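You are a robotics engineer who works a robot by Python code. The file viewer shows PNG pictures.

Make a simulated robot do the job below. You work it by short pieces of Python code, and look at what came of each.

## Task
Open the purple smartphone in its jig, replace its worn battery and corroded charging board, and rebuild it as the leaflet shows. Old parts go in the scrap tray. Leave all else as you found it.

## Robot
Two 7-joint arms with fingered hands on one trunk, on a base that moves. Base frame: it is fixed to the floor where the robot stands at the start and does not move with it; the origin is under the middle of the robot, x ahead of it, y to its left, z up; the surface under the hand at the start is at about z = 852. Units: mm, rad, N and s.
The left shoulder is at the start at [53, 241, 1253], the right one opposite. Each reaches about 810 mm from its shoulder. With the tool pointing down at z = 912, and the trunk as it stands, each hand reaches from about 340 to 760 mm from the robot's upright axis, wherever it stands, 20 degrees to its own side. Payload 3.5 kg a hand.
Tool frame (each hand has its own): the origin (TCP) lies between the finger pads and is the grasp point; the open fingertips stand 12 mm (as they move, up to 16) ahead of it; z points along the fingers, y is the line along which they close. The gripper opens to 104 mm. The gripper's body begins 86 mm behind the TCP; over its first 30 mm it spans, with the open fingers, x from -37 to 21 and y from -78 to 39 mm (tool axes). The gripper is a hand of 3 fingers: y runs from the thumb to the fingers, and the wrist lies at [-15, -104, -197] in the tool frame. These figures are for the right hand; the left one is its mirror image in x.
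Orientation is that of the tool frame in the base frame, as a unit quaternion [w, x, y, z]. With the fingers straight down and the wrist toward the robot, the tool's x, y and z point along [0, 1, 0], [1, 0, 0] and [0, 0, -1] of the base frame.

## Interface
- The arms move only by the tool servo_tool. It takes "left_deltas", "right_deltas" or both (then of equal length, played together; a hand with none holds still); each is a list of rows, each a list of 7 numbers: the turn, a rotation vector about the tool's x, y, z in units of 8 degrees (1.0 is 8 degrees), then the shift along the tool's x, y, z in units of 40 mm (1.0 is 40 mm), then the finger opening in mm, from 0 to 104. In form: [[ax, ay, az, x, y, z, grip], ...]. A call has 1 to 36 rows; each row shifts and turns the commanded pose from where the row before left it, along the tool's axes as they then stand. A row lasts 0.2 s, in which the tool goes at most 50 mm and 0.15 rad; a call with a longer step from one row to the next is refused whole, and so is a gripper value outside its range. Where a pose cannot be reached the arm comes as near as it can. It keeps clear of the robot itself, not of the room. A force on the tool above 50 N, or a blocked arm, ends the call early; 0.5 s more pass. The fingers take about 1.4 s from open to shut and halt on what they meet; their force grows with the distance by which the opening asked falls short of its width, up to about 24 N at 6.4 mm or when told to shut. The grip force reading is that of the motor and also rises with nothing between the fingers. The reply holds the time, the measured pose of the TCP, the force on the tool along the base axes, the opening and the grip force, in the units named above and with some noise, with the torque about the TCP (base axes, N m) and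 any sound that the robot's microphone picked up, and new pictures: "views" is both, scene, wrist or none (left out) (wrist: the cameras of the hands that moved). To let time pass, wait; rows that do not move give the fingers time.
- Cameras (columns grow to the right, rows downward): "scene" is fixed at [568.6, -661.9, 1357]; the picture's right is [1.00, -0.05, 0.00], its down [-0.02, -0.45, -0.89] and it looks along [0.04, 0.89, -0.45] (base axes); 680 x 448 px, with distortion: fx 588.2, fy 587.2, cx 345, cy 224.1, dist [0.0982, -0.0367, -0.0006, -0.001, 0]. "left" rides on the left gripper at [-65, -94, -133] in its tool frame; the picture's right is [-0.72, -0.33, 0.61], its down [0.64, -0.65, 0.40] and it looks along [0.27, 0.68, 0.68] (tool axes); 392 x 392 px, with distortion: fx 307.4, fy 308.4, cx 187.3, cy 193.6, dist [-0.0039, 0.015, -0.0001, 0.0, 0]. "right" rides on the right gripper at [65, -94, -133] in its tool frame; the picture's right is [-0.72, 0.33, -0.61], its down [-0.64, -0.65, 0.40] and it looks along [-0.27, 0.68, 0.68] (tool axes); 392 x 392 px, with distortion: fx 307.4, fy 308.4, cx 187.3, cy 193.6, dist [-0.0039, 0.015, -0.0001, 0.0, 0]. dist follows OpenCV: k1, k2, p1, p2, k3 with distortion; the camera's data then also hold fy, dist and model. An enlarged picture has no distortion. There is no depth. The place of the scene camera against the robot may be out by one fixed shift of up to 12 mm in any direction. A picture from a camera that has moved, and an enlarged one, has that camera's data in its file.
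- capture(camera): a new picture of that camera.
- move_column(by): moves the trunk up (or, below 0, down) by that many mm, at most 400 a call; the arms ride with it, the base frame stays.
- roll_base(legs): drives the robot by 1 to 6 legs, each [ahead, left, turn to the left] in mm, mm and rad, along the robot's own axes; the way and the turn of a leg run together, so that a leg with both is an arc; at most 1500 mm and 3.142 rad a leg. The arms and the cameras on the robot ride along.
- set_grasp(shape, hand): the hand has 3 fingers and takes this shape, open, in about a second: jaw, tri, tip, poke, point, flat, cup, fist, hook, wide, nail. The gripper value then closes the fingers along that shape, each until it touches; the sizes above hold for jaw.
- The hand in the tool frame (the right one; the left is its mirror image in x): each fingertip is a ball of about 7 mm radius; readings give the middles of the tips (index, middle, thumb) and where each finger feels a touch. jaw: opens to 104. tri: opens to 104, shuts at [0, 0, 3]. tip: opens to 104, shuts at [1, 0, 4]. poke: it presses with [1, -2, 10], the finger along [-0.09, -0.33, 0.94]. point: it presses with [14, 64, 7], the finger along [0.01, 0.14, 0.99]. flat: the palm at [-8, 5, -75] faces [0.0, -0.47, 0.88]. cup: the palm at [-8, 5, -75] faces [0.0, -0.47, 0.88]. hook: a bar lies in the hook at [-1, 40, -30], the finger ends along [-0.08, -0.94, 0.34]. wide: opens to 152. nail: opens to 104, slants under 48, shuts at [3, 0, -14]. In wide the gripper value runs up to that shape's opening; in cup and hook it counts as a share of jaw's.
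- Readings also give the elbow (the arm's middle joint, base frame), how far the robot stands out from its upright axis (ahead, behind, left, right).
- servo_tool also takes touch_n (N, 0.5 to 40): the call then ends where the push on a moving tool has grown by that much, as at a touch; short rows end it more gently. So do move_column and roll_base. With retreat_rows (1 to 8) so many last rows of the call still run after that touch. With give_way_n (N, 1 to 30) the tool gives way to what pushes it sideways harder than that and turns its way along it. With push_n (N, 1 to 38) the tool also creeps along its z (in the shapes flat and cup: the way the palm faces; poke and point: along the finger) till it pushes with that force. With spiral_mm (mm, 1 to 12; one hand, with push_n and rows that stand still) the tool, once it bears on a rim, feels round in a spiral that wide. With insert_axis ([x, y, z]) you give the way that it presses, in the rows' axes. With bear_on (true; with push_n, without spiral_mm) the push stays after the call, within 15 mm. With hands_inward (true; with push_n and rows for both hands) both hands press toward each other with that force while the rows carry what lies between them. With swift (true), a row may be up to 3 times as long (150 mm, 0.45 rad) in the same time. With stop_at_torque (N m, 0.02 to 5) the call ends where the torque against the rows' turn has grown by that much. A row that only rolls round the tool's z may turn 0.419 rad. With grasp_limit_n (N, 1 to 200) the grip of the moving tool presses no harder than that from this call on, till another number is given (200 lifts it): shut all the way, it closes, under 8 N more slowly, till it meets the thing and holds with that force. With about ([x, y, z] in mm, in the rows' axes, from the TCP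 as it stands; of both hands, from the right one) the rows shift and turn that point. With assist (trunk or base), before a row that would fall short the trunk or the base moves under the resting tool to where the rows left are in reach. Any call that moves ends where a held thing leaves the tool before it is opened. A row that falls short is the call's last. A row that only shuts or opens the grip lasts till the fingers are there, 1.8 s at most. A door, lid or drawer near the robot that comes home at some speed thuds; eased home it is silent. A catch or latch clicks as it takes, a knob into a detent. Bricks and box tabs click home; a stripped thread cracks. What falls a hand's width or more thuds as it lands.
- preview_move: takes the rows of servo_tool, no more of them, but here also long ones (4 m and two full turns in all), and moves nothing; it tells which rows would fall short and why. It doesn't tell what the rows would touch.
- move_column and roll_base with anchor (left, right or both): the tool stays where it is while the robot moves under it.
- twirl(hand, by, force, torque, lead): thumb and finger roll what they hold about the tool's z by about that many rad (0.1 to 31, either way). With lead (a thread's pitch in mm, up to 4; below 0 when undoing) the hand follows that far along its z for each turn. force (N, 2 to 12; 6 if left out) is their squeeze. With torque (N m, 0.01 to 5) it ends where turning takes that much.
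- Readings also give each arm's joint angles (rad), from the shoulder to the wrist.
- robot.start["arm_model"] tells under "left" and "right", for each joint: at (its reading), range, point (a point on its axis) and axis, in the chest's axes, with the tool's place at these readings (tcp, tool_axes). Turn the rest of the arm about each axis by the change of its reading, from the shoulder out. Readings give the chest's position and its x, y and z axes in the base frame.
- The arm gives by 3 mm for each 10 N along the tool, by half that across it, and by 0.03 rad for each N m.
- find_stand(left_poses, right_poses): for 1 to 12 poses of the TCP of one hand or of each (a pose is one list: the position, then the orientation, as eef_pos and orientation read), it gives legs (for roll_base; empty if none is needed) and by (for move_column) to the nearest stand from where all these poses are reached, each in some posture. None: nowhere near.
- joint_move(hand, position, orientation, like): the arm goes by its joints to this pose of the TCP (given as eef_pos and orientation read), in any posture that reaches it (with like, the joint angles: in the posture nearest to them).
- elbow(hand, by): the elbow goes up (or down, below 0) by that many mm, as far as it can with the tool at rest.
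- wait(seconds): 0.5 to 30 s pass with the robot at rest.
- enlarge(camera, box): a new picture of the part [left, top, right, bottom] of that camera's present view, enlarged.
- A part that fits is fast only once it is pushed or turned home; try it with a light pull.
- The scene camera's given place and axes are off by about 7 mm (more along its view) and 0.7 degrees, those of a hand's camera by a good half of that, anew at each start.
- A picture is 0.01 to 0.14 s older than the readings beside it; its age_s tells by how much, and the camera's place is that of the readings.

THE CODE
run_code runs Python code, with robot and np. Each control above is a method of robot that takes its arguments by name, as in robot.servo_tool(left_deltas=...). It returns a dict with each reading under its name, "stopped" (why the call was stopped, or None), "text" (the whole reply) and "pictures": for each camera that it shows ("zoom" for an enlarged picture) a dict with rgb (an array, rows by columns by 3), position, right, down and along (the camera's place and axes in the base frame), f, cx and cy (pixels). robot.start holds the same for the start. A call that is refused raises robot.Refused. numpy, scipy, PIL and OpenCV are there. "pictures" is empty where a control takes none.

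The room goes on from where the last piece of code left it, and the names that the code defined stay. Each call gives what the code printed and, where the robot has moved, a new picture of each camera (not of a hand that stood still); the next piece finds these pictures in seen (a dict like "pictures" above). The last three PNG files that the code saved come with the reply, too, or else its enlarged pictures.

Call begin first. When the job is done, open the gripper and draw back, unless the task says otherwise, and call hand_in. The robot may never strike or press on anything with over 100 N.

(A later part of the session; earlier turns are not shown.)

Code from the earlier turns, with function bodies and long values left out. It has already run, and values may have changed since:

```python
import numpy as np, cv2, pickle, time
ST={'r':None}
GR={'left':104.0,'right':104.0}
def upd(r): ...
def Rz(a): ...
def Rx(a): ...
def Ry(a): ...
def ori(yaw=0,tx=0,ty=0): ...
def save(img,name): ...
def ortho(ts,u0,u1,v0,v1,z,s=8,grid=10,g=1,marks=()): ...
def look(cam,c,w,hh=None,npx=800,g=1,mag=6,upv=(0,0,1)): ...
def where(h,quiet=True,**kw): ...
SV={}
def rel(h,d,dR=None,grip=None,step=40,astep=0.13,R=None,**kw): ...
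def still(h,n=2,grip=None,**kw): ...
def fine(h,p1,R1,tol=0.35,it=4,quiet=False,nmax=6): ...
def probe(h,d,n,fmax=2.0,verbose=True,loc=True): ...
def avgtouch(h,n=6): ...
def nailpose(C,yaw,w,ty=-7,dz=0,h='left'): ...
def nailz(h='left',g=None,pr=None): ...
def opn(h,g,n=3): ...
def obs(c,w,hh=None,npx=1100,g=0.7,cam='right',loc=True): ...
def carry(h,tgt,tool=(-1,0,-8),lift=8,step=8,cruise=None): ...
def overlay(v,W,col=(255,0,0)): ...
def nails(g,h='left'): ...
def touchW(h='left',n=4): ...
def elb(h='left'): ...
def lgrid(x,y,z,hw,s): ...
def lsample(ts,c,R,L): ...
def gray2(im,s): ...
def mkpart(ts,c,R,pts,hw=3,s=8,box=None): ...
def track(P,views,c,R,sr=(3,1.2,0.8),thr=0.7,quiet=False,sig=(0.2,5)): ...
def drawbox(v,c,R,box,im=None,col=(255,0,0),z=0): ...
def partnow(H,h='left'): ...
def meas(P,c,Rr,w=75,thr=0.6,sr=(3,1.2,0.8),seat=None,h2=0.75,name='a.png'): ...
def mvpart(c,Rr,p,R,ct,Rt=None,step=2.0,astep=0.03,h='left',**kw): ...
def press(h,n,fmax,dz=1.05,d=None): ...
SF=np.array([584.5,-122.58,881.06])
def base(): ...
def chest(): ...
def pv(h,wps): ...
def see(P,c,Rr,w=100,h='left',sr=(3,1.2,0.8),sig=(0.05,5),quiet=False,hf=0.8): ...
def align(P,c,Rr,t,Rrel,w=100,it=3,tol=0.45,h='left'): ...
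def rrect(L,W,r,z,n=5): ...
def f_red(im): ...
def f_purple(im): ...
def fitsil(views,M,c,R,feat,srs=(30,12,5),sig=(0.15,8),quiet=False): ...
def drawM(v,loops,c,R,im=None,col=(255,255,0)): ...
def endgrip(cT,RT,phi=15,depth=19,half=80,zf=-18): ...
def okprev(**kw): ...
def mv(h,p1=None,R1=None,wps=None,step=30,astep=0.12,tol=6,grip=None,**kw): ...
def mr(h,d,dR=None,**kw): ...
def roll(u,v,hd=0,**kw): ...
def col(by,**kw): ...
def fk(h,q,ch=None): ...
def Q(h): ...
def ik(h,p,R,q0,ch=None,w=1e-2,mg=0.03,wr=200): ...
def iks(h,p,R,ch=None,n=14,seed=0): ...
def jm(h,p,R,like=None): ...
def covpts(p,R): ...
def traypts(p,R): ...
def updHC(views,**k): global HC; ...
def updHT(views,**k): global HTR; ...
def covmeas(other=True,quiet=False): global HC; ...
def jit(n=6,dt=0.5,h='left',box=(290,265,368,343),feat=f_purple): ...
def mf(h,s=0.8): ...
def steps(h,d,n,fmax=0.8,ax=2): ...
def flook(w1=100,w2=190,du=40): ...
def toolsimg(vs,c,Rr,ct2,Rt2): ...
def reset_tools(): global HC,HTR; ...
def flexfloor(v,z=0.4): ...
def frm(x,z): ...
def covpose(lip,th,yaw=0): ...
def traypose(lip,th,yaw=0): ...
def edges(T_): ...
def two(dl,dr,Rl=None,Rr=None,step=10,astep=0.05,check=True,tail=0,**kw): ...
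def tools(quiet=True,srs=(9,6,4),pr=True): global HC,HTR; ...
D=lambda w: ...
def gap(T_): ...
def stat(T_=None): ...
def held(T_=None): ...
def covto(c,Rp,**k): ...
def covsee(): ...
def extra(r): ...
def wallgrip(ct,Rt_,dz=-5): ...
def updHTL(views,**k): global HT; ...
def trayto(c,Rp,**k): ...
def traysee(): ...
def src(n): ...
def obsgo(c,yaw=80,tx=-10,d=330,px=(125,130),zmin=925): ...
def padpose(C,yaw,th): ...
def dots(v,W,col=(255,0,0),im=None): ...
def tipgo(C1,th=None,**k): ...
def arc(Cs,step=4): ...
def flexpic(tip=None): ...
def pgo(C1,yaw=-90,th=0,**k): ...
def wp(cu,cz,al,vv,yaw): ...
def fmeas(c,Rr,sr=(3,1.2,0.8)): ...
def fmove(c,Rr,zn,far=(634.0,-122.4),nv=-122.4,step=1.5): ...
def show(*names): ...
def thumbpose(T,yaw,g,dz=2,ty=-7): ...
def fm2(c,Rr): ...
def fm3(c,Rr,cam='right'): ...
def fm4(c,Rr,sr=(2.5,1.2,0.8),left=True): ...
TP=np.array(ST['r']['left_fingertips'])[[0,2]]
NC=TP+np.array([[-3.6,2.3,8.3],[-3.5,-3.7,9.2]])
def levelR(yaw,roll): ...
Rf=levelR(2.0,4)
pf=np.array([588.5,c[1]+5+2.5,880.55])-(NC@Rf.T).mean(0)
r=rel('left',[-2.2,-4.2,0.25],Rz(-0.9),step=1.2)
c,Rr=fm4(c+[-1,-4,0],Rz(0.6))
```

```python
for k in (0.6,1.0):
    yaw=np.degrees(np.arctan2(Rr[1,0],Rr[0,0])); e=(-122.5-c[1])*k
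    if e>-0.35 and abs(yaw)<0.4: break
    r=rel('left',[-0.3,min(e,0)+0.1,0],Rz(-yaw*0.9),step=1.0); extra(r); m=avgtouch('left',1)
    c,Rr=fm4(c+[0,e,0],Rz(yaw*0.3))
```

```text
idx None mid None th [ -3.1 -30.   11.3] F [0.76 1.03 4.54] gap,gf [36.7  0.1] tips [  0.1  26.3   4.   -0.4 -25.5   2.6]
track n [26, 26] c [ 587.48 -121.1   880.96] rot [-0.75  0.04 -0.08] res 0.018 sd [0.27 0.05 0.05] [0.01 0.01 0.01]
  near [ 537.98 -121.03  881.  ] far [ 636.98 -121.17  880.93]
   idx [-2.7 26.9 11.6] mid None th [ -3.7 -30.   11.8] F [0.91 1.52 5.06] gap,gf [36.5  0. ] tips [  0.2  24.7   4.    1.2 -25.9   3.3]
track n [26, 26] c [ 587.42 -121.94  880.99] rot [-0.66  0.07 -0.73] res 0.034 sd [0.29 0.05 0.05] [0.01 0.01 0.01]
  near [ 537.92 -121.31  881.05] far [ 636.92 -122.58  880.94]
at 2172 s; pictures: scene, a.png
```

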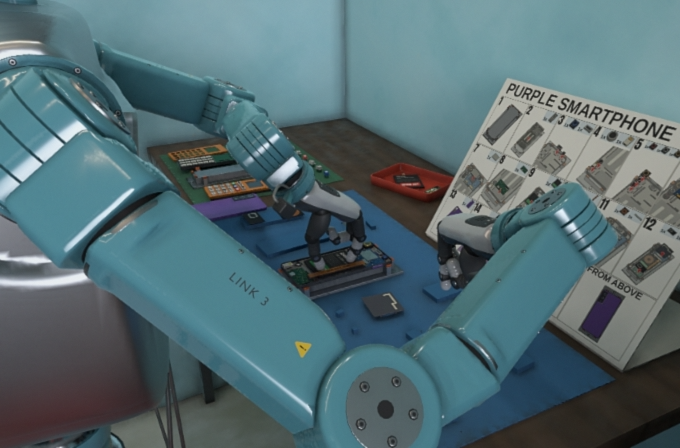

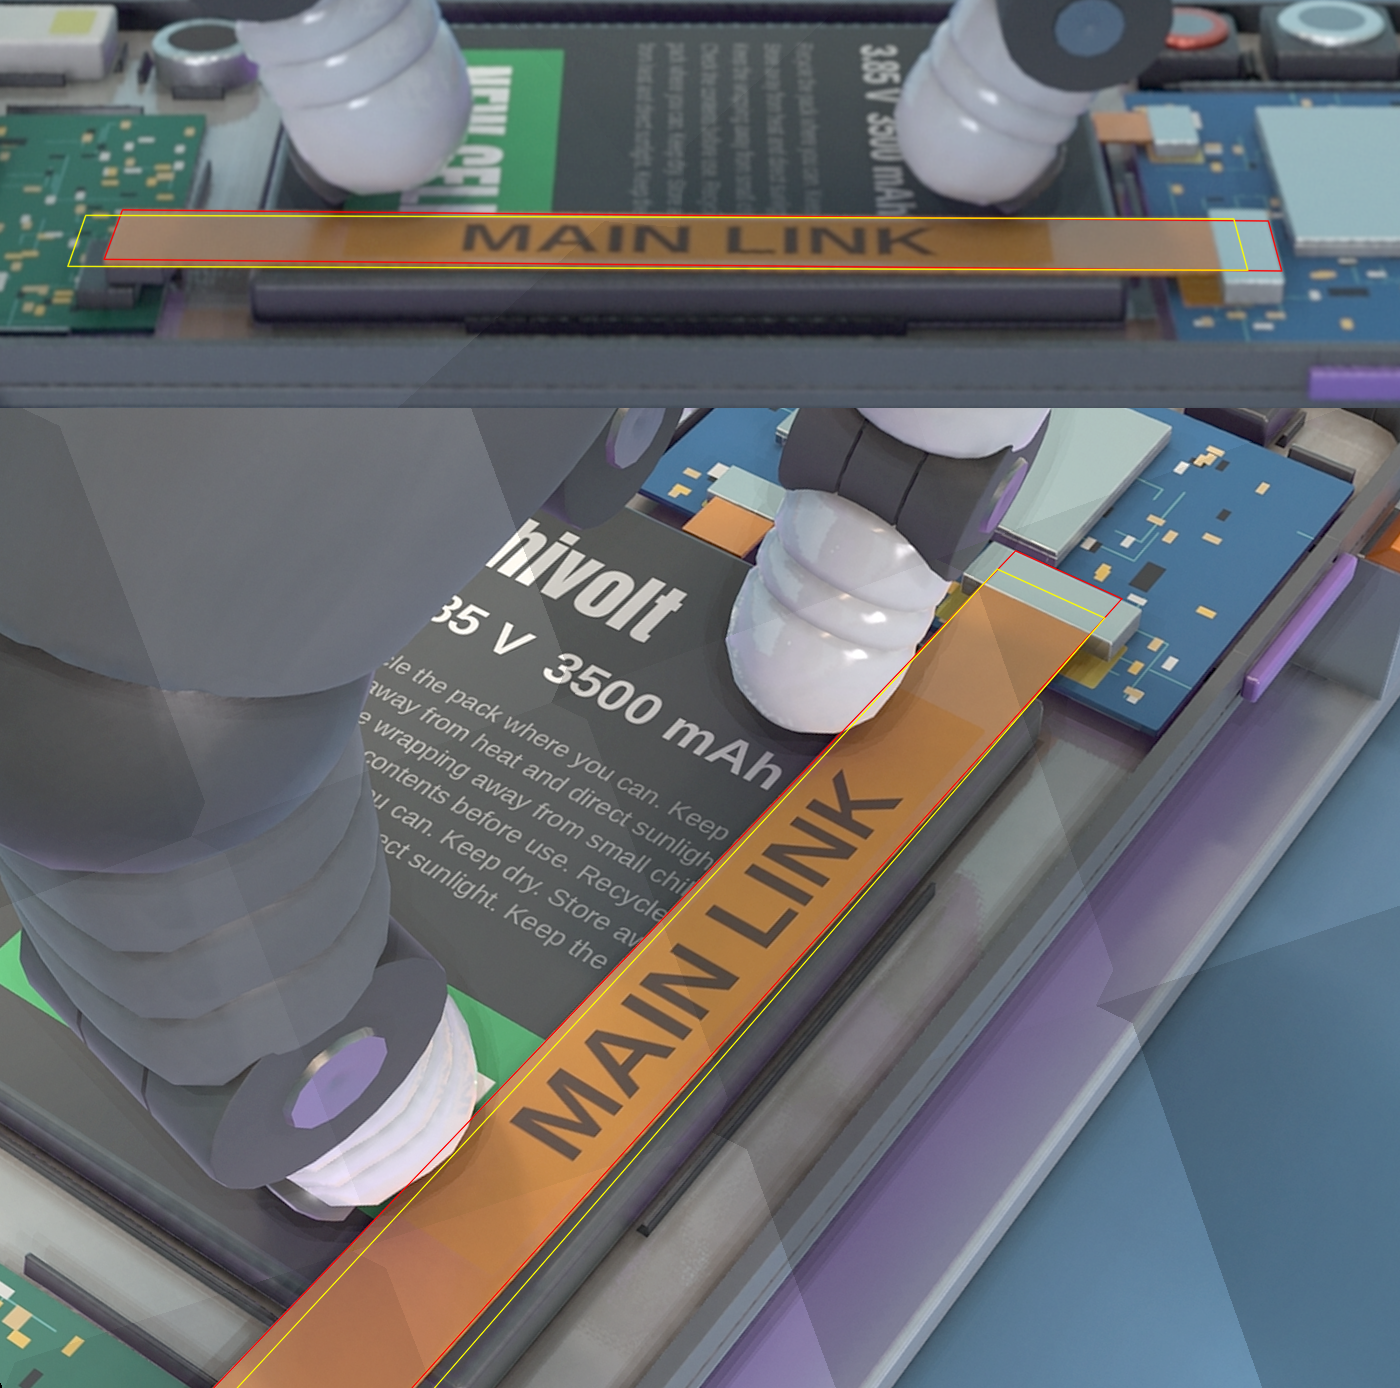

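```python
r=rel('left',[0.2,-0.3,0.1],Rz(0.8),step=1.0); still('left',2); c,Rr=fm4(c,Rr)
rel('left',[0,2.5,0.3],step=1.25); rel('left',[0,1,6],step=2); still('left',2); c,Rr=fm4(c,Rr)
```

```text
track n [26, 26] c [ 587.46 -123.17  880.95] rot [-0.62  0.04  0.57] res 0.037 sd [0.3  0.05 0.05] [0.01 0.01 0.01]
  near [ 537.96 -123.66  880.98] far [ 636.96 -122.68  880.91]
track n [26, 26] c [ 587.46 -123.38  881.03] rot [-0.76  0.09  0.6 ] res 0.038 sd [0.31 0.05 0.05] [0.01 0.01 0.01]
  near [ 537.96 -123.89  881.11] far [ 636.96 -122.86  880.95]
at 2176 s; pictures: scene, left, a.png
```

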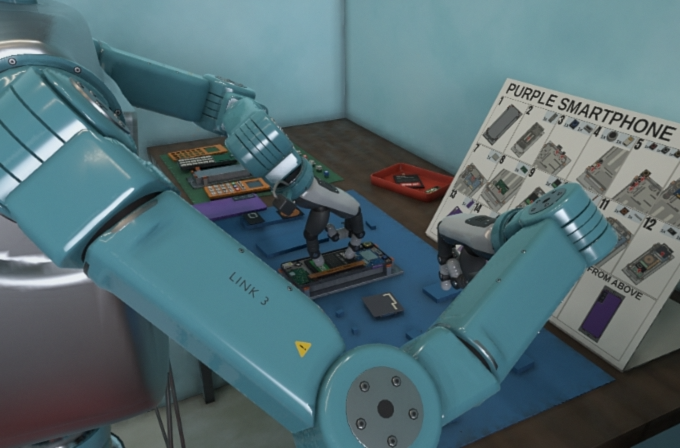

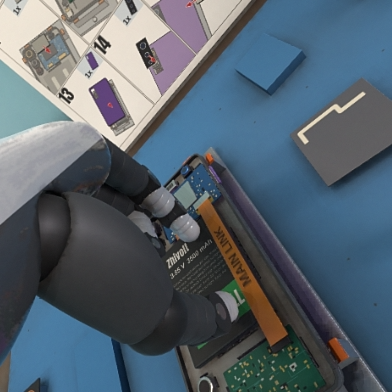

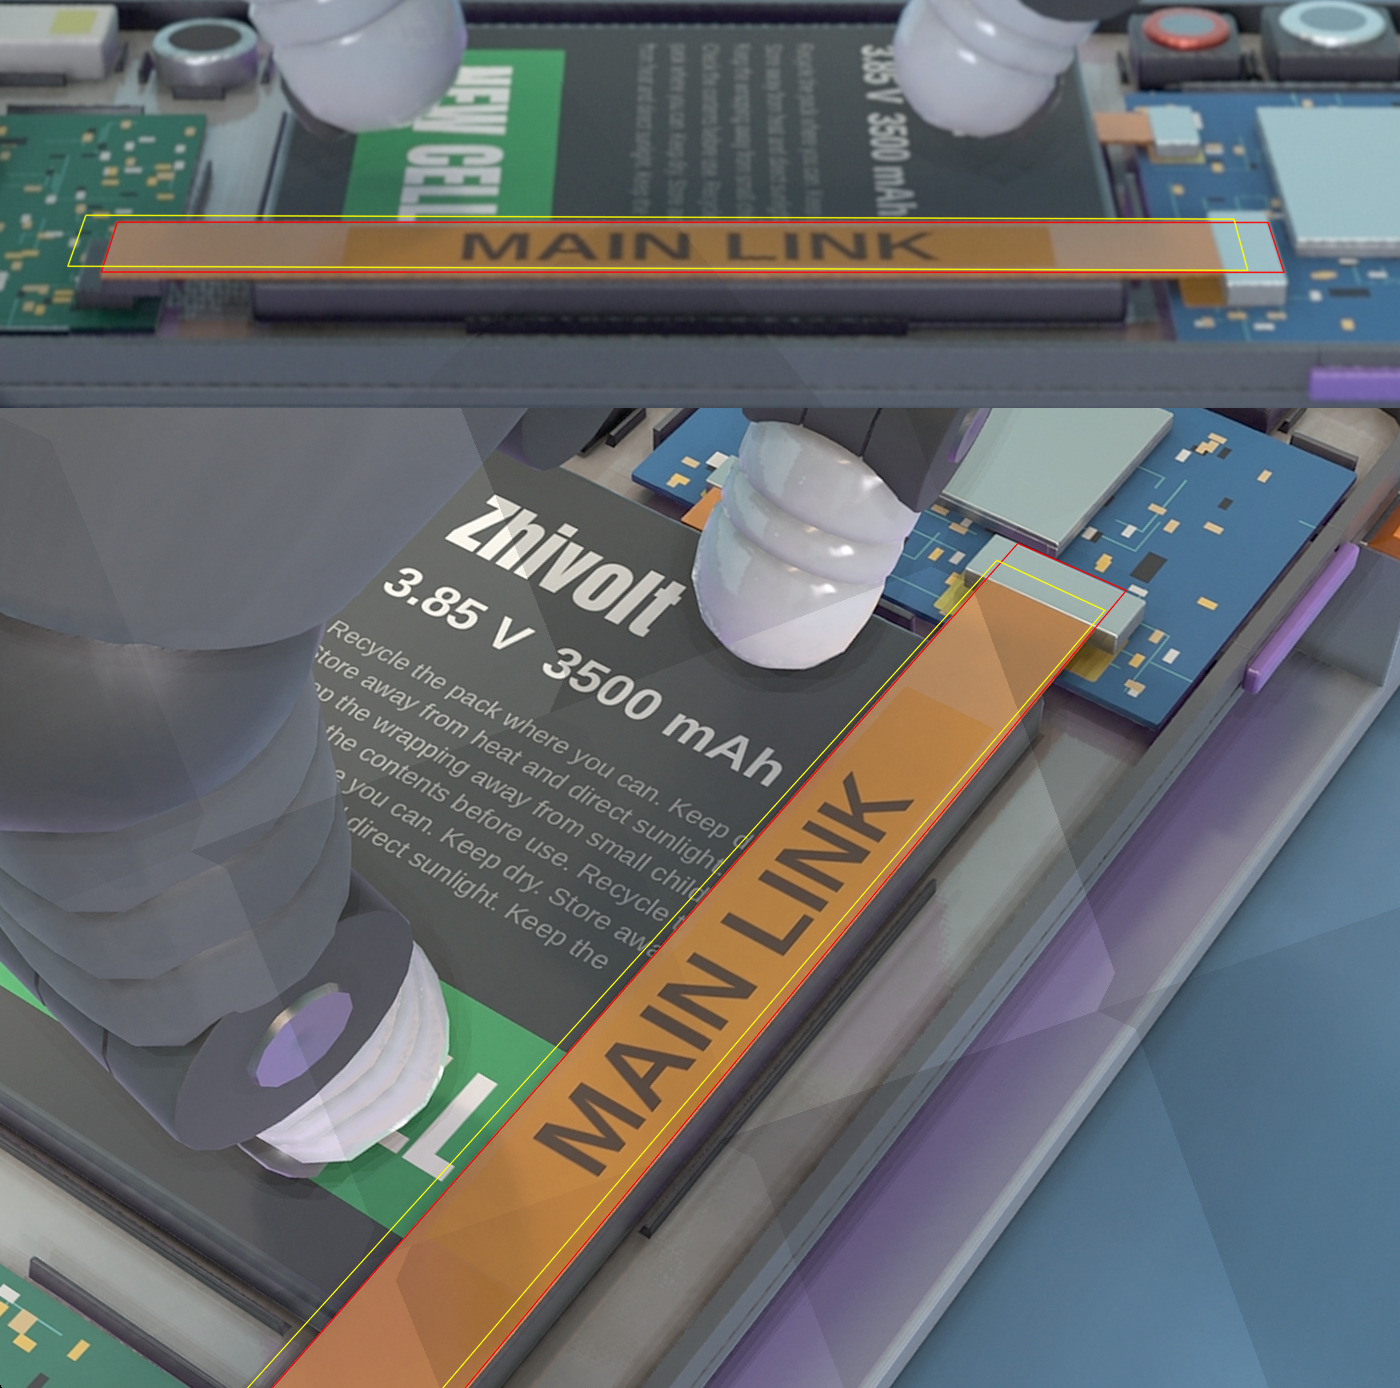

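```python
TP=np.array(ST['r']['left_fingertips'])[[0,2]]; print(TP)
p,R,n=where('left'); Rf=R.copy(); NC2=np.array([[-3.3,27.2,12.0],[-3.9,-29.9,12.0]]); print(NC2@Rf.T)
Rf=Rz(0.6-np.degrees(np.arctan2(*((NC2@Rf.T)[0]-(NC2@Rf.T)[1])[[1,0]])))@Rf
pf=np.array([591,-122.8,881.0])-(NC2@Rf.T).mean(0)
p,R=fine('left',pf+[0,0,3.0],Rf,it=3)
p,f=probe('left',[0,0,-1.05],7,1.2); m=avgtouch('left',1)
c,Rr=fm4(c,Rr)
```

```text
[[  0.2  24.7   4. ]
 [  0.8 -26.    3. ]]
[[ 27.26  -2.55 -12.04]
 [-29.84  -2.88 -12.43]]
 fine left n 6 e [ 5.78 -7.45 -0.43] er [ 0.   -0.    0.27]
 fine left n 6 e [-0.01 -0.23 -0.08] er [-0.02 -0.05  0.22]
   0 [ 591.96 -119.83  895.47] F [-0.39 -0.52  0.06] gap 36.9 None
   1 [ 591.94 -119.78  894.42] F [ 0.   -0.31  0.3 ] gap 36.9 None
   2 [ 591.96 -119.71  893.45] F [-0.33 -0.32 -0.17] gap 36.9 None
   3 [ 591.97 -119.67  892.4 ] F [-0.2  -0.59  0.17] gap 36.9 None
   4 [ 591.82 -119.67  892.65] F [-0.03  0.1   2.53] gap 34.4 [None, None, [-2.7, -29.4, 12.5]]
   idx None mid None th [ -2.9 -29.2  12.2] F [-0.19  0.24  2.83] gap,gf [35.  0.] tips [  0.1  25.    4.3   0.1 -26.1   3. ]
track n [26, 24] c [ 587.47 -123.33  880.95] rot [-0.71  0.04  0.74] res 0.019 sd [0.27 0.05 0.06] [0.01 0.01 0.01]
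  near [ 537.97 -123.98  880.98] far [ 636.96 -122.69  880.92]
at 2184 s; pictures: scene, left, a.png
```

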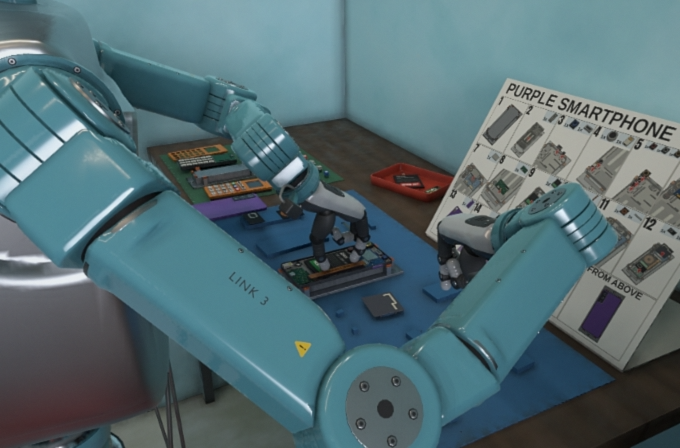

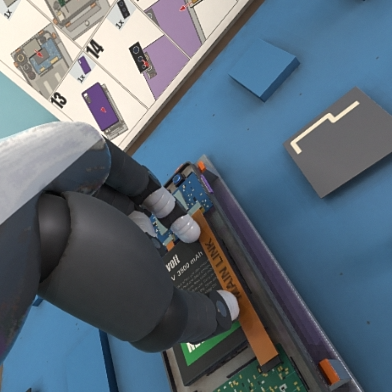

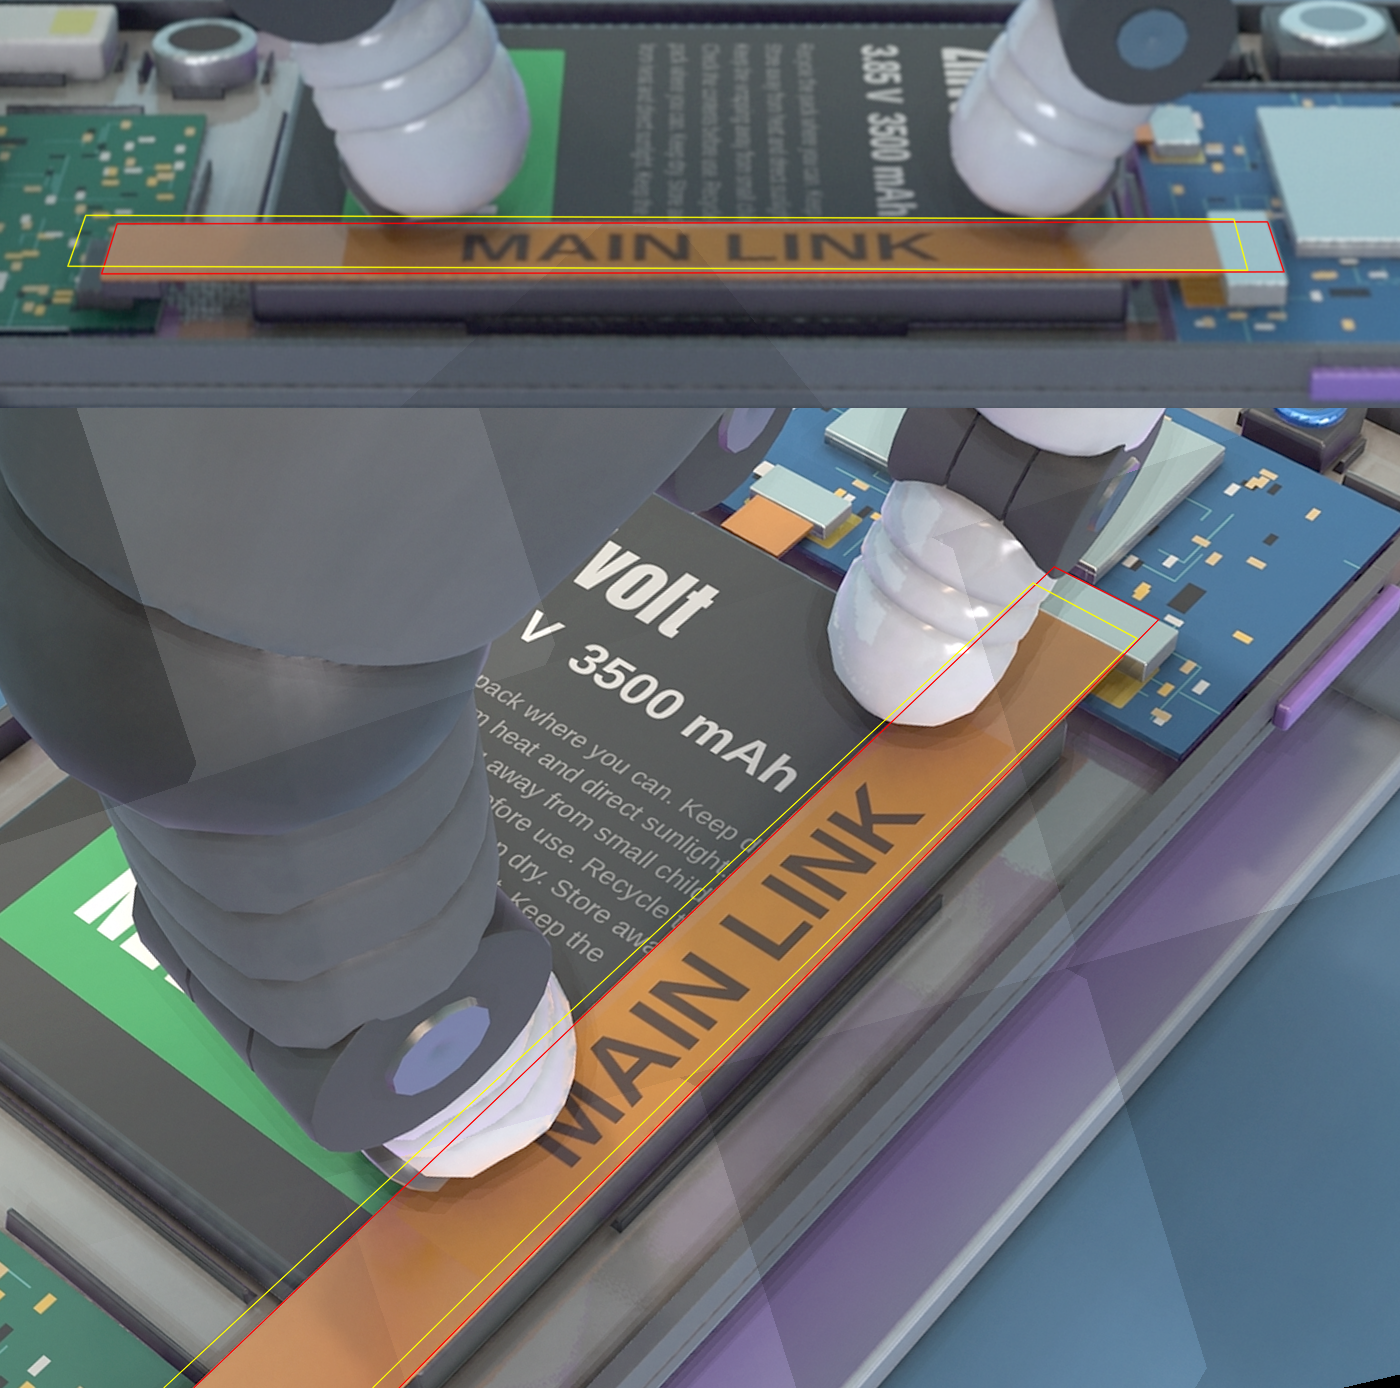

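```python
for i in range(2):
    r=rel('left',[-1.5,0.4,-0.1],Ry(0.2)); extra(r); h='heard' in r['text']; m=avgtouch('left',1); extra(ST['r'])
    c,Rr=fm4(c+[-1,0.2,0],Rr)
    if h or c[0]<585.0: break
```

```text
idx [-2.7 26.6 11.9] mid None th [ -3.3 -29.4  12.1] F [0.73 0.2  2.53] gap,gf [36.5  0. ] tips [  0.1  25.    4.3  -0.1 -25.    2.6]
track n [26, 25] c [ 587.3  -123.36  880.98] rot [-0.7   0.1   0.72] res 0.018 sd [0.27 0.05 0.06] [0.01 0.01 0.01]
  near [ 537.81 -123.98  881.07] far [ 636.8  -122.74  880.89]
  >> heard: snap
   idx [-2.2 27.4 12.7] mid None th [ -3.2 -29.9  11.8] F [0.65 0.43 3.1 ] gap,gf [36.5  0. ] tips [  0.   24.7   4.7   0.2 -25.8   2.8]
track n [26, 25] c [ 584.63 -122.61  881.09] rot [-0.66  0.26  0.65] res 0.039 sd [0.3  0.05 0.06] [0.01 0.01 0.01]
  near [ 535.13 -123.17  881.31] far [ 634.12 -122.05  880.86]
at 2187 s; pictures: scene, left, a.png
```

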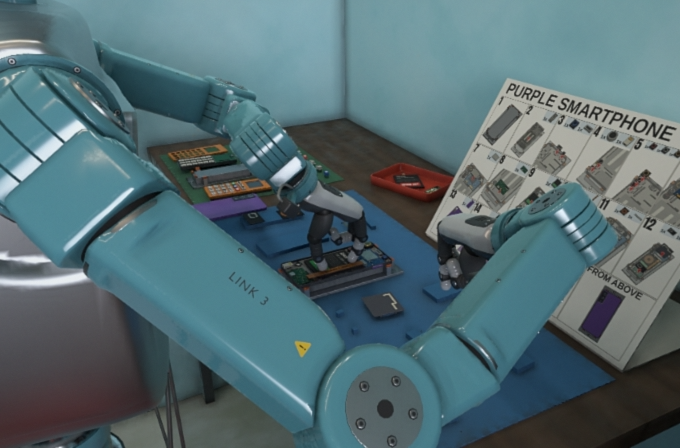

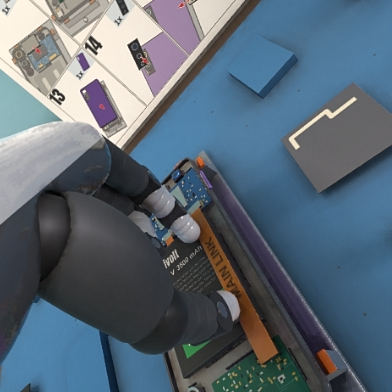

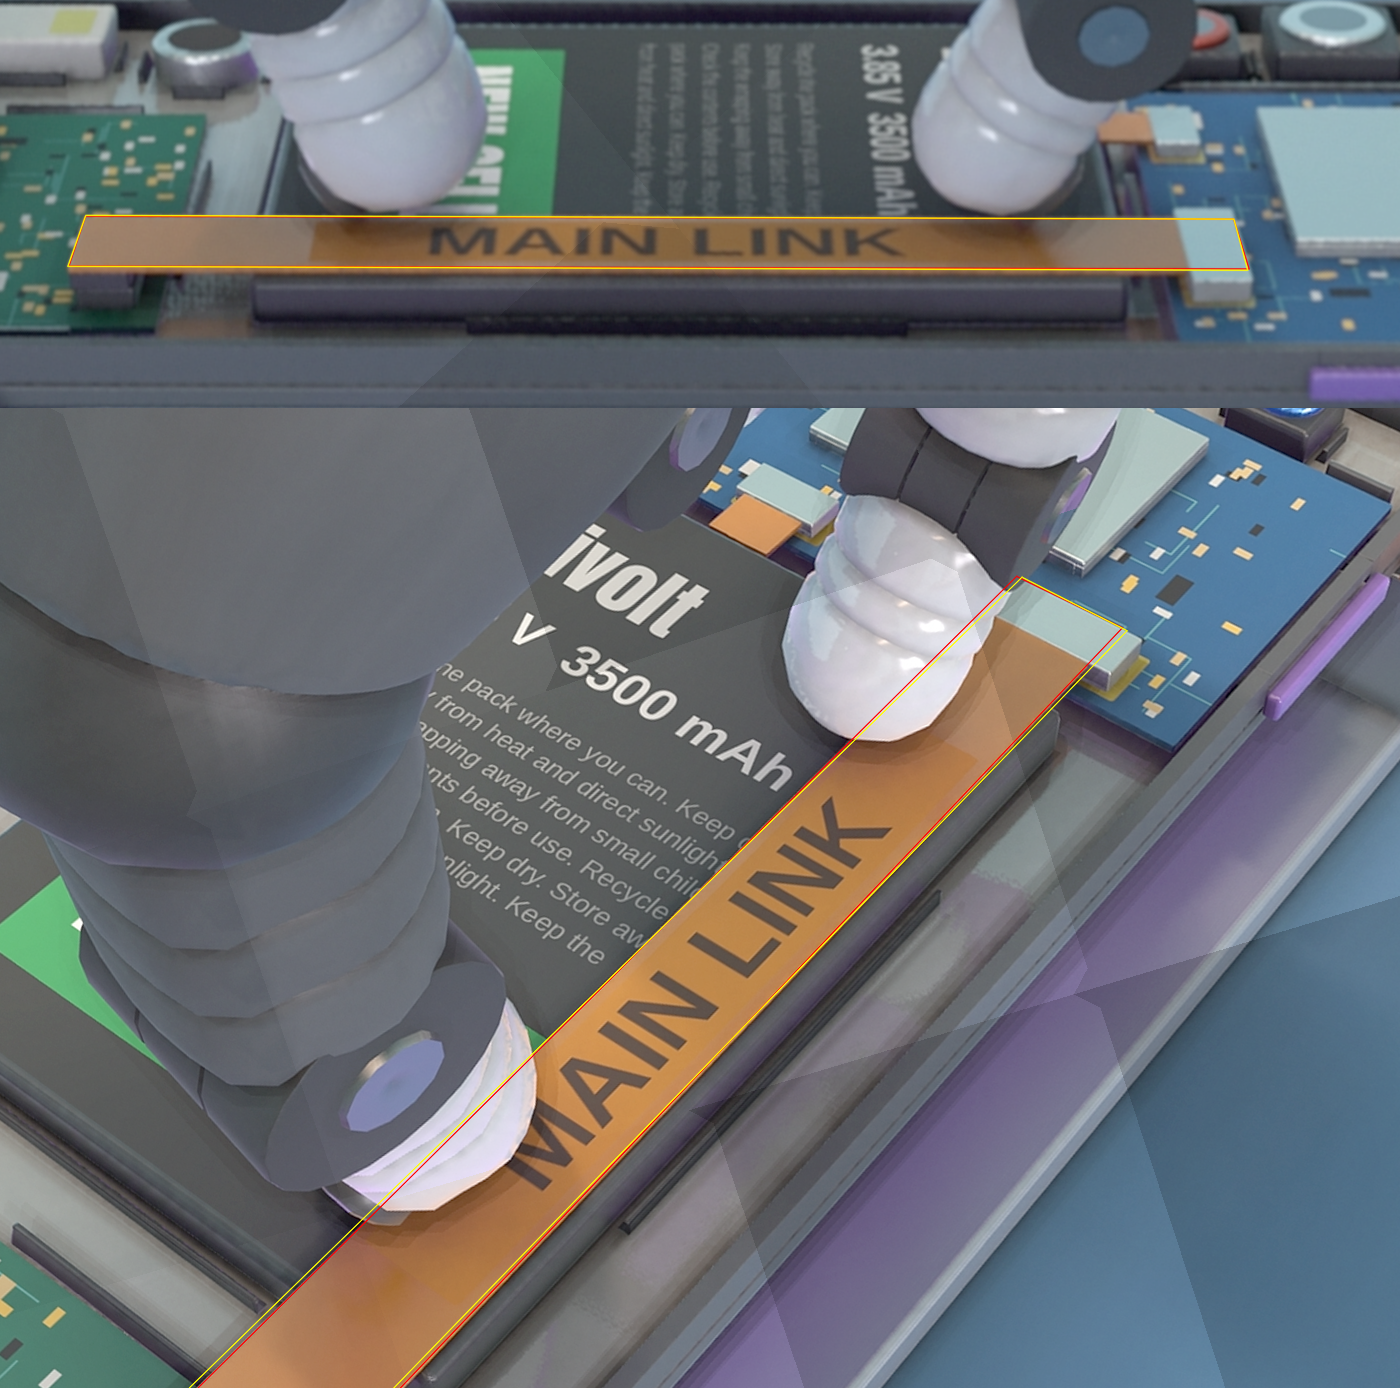

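```python
rel('left',[0,0,6],step=2); mr('left',[0,0,30],step=12); c,Rr=fmeas(SF,np.eye(3))
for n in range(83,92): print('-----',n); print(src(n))
```

```text
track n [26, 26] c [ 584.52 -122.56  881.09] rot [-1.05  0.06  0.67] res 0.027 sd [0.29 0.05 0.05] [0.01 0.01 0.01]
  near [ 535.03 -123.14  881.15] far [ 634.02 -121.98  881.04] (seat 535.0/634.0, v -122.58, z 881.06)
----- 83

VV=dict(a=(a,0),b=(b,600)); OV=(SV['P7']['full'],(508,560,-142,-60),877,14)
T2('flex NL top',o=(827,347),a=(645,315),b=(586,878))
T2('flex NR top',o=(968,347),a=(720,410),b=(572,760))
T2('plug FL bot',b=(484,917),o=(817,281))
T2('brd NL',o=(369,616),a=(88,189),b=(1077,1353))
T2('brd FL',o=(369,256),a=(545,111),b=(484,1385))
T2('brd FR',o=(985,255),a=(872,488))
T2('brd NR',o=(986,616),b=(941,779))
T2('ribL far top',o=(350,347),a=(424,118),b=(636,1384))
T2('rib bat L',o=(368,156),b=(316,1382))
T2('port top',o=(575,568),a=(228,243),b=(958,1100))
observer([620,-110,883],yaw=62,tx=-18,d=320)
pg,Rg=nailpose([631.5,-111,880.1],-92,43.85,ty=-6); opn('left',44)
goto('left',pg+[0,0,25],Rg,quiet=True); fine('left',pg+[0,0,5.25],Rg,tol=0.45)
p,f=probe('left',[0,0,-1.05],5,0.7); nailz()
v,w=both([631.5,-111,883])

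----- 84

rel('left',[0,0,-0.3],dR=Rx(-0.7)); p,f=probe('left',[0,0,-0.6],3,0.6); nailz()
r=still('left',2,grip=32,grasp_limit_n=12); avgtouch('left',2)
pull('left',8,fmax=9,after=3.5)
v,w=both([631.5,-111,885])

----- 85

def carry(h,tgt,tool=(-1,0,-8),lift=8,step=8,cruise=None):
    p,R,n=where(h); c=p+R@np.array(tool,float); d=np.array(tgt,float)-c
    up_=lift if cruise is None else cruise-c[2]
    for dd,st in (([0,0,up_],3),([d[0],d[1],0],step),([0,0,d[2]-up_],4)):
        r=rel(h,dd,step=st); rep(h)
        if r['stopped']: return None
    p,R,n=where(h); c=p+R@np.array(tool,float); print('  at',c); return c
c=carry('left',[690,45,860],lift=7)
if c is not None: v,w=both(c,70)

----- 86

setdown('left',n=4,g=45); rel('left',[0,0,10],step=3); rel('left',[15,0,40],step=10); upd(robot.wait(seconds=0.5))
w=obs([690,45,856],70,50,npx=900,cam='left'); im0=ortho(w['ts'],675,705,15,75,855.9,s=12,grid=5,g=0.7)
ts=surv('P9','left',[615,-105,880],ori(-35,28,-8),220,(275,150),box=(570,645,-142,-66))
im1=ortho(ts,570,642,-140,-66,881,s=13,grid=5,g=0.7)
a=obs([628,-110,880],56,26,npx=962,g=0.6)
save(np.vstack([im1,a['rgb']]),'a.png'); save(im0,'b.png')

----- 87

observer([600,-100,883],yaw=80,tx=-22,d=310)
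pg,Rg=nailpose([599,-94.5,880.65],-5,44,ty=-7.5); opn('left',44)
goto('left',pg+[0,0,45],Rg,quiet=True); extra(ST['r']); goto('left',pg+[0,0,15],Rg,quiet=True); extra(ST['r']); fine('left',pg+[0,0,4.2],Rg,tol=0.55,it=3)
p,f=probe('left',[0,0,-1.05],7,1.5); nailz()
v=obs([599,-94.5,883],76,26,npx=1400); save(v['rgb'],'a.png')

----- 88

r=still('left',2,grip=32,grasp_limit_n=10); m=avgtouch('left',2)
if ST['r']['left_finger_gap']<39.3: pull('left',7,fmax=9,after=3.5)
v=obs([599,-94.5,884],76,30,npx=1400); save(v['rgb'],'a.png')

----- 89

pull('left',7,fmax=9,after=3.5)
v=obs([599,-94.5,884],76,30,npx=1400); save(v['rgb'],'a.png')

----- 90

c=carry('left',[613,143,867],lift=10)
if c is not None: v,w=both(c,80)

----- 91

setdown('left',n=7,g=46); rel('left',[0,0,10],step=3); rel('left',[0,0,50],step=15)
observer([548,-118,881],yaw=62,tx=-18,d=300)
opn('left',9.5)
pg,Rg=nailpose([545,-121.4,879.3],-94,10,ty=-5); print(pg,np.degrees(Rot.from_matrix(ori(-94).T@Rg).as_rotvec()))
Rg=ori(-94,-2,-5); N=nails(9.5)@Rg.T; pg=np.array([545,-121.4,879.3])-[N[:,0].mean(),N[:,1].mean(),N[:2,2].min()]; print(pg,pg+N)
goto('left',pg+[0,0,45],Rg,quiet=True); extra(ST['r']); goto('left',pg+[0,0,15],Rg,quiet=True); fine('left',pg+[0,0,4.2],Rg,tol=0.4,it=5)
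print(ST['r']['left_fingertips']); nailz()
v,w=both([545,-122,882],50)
at 2189 s; pictures: scene, left, a.png
```

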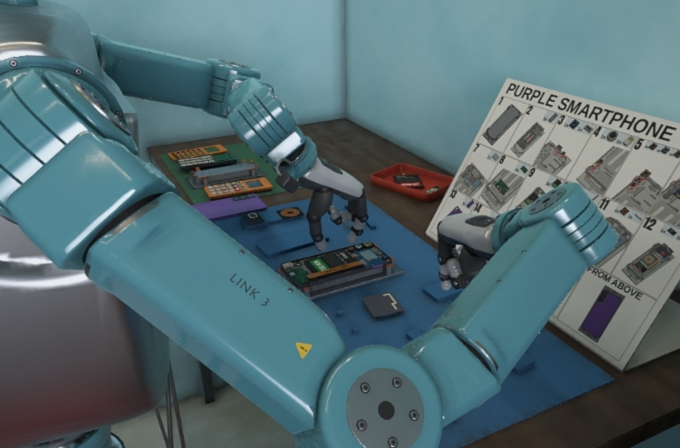

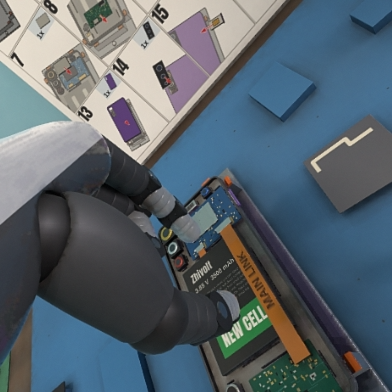

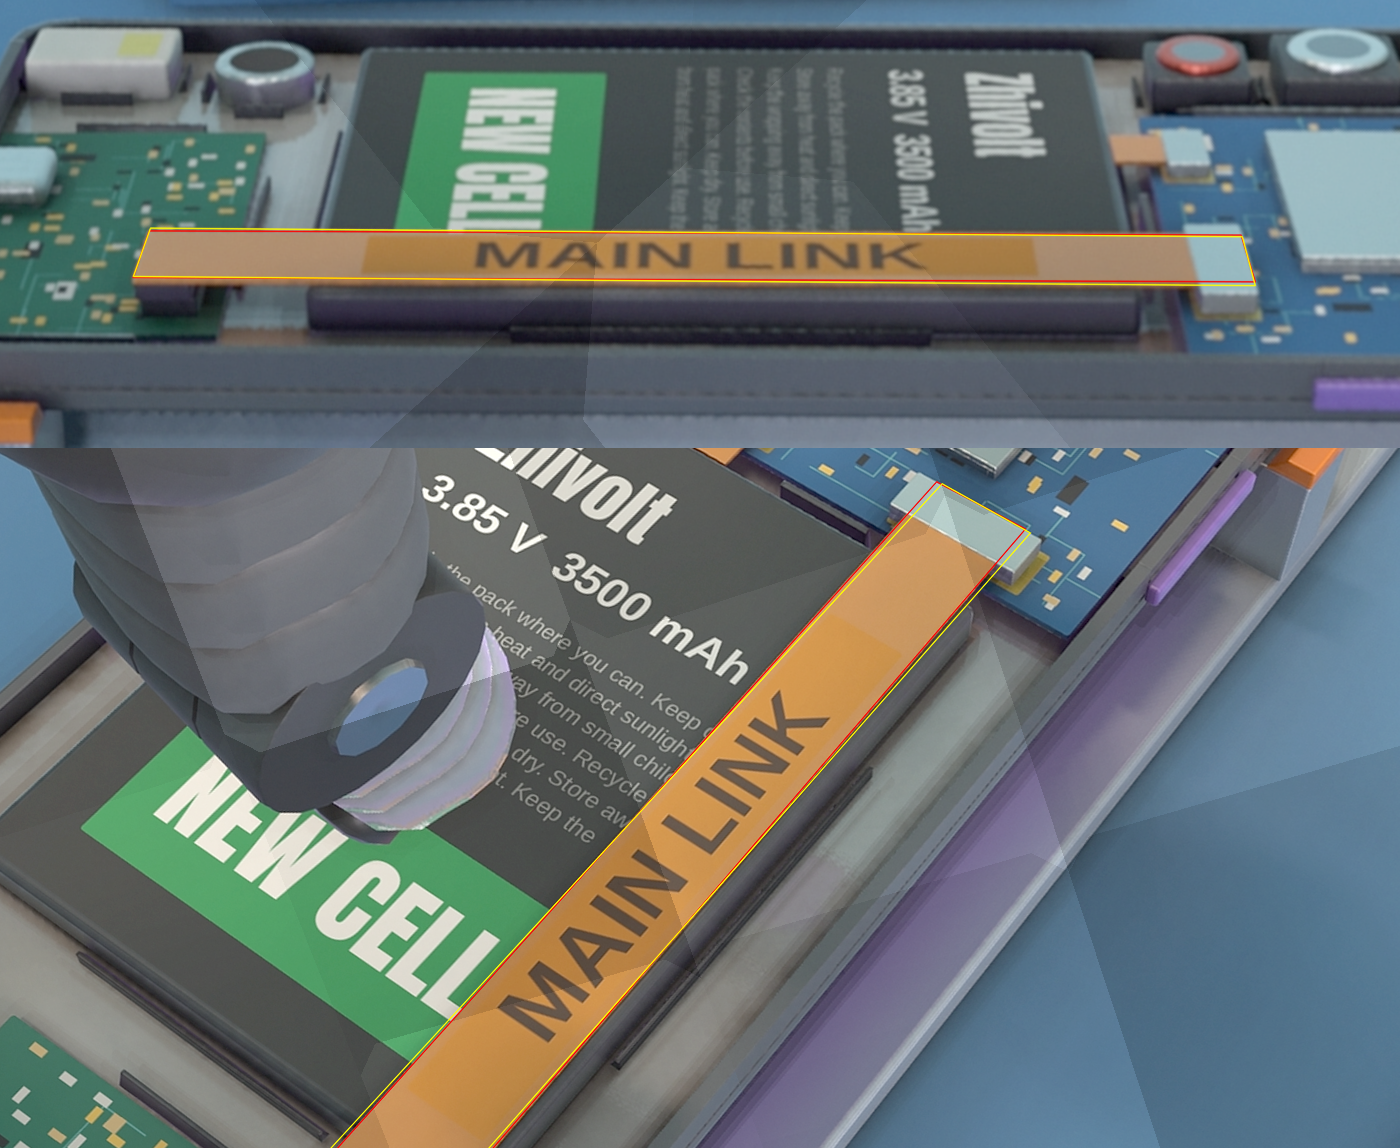

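```python
mr('left',[0,0,25],step=15); upd(robot.set_grasp(shape='nail',hand='left')); GR['left']=104; opn('left',44)
pg,Rg=nailpose([614,142,861.0],-5,44,ty=-7.5)
mv('left',wps=[([600,20,965],ori(-3,0,-4)),(pg+[0,0,60],Rg)],step=25); elb(); upd(robot.wait(seconds=0.5))
x=obs([614,142,862.35],75,70,cam='left')
im0=ortho(SV['P9']['ts'],570,640,-122,-66,882.0,s=13,grid=5,g=0.7); im1=ortho(x['ts'],585,655,114,170,862.35,s=13,grid=5,g=0.7)
save(np.hstack([im0,im1]),'a.png'); show('setdown','carry','touchW')
```

```text
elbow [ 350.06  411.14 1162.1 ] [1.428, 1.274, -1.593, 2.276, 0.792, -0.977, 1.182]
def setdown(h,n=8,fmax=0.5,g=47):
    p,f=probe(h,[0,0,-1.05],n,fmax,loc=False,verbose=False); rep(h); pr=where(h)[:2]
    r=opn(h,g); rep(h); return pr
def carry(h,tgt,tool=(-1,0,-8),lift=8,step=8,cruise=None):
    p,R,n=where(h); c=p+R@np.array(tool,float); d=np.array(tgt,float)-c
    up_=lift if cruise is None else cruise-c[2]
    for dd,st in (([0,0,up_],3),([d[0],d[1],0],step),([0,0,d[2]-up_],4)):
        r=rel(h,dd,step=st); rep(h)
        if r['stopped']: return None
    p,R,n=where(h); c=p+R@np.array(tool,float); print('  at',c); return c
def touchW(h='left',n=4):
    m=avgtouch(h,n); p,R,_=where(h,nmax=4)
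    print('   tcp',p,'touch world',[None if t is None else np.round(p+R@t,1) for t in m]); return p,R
at 2197 s; pictures: scene, left, a.png
```

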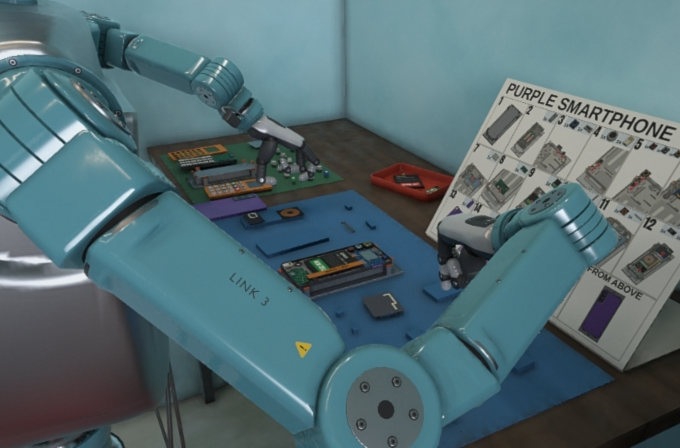

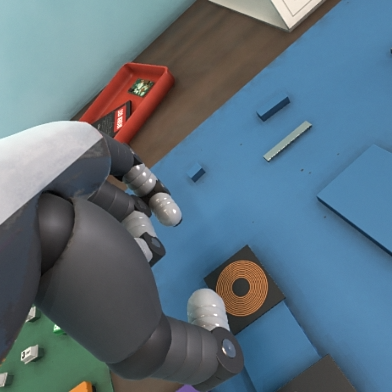

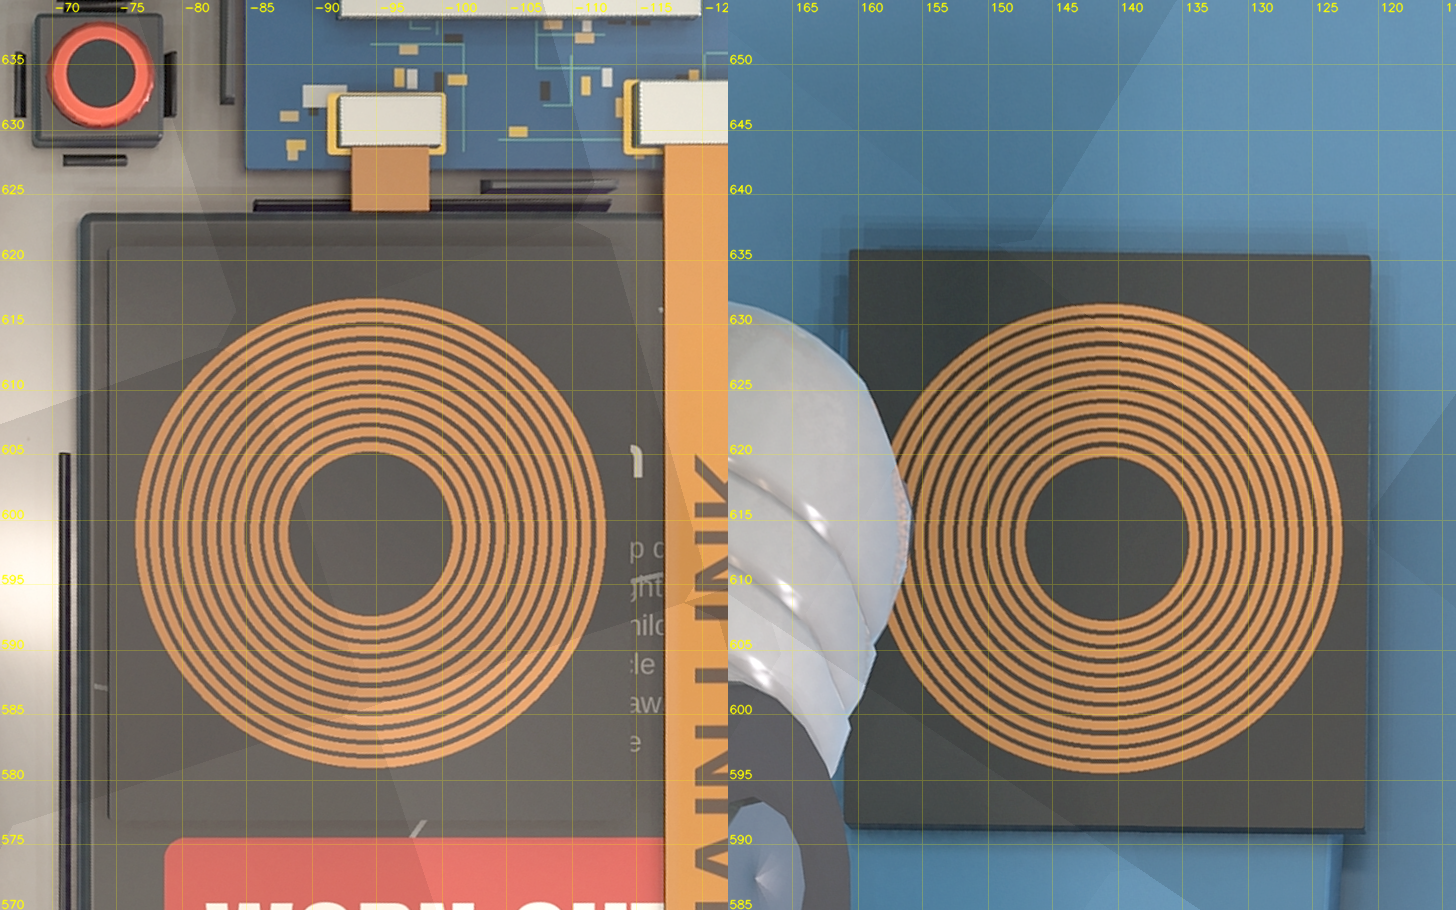

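```python
cK=np.array([613.45,140.85,862.35]); RK=Rz(-0.6)
pg,Rg=nailpose([cK[0],cK[1],860.9],-5.6,44,ty=-7.5,dz=-0.2)
mv('left',pg+[0,0,20],Rg,step=15); p,R=fine('left',pg+[0,0,4.2],Rg,tol=0.5,it=3)
p,f=probe('left',[0,0,-1.05],7,0.8); W=nailz(); avgtouch('left',1)
x=obs(cK,75,60,cam='left'); s=look('scene',cK,90,40,1100,0.8); save(np.vstack([drawbox(x,cK,RK,(-22,22,-20,20),overlay(x,W)),s['rgb']]),'a.png')
```

```text
fine left n 5 e [  1.8    0.55 -15.53] er [0.18 0.01 0.16]
 fine left n 5 e [ 0.78 -0.2  -0.07] er [0.1  0.   0.06]
 fine left n 5 e [-0.87 -0.61  0.22] er [0.1  0.04 0.04]
 fine left n 5 e [-0.54  0.22  0.16] er [-0.39  0.29  0.05]
   0 [614.37 141.09 857.14] F [0.08 0.14 0.23] gap 43.0 None
   1 [613.75 140.7  855.67] F [0.29 0.03 0.1 ] gap 43.0 None
   2 [613.72 140.62 854.69] F [-0.02  0.27  0.22] gap 43.0 None
   3 [613.68 140.56 853.67] F [-0.04  0.08  0.75] gap 43.0 None
   4 [613.67 140.53 853.34] F [0.09 0.25 2.11] gap 43.1 [None, None, [2.7, -23.8, -7.4]]
  nails idx [637.47 134.26 860.77] [637.91 142.67 861.19] th [589.91 146.19 860.93] [588.72 137.99 862.37]
   idx None mid None th [  2.3 -24.   -6.4] F [0.8  0.61 2.49] gap,gf [43.7  0.1] tips [ -1.6  28.6 -13.7  -0.8 -29.8 -15.7]
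at 2206 s; pictures: scene, left, a.png
```

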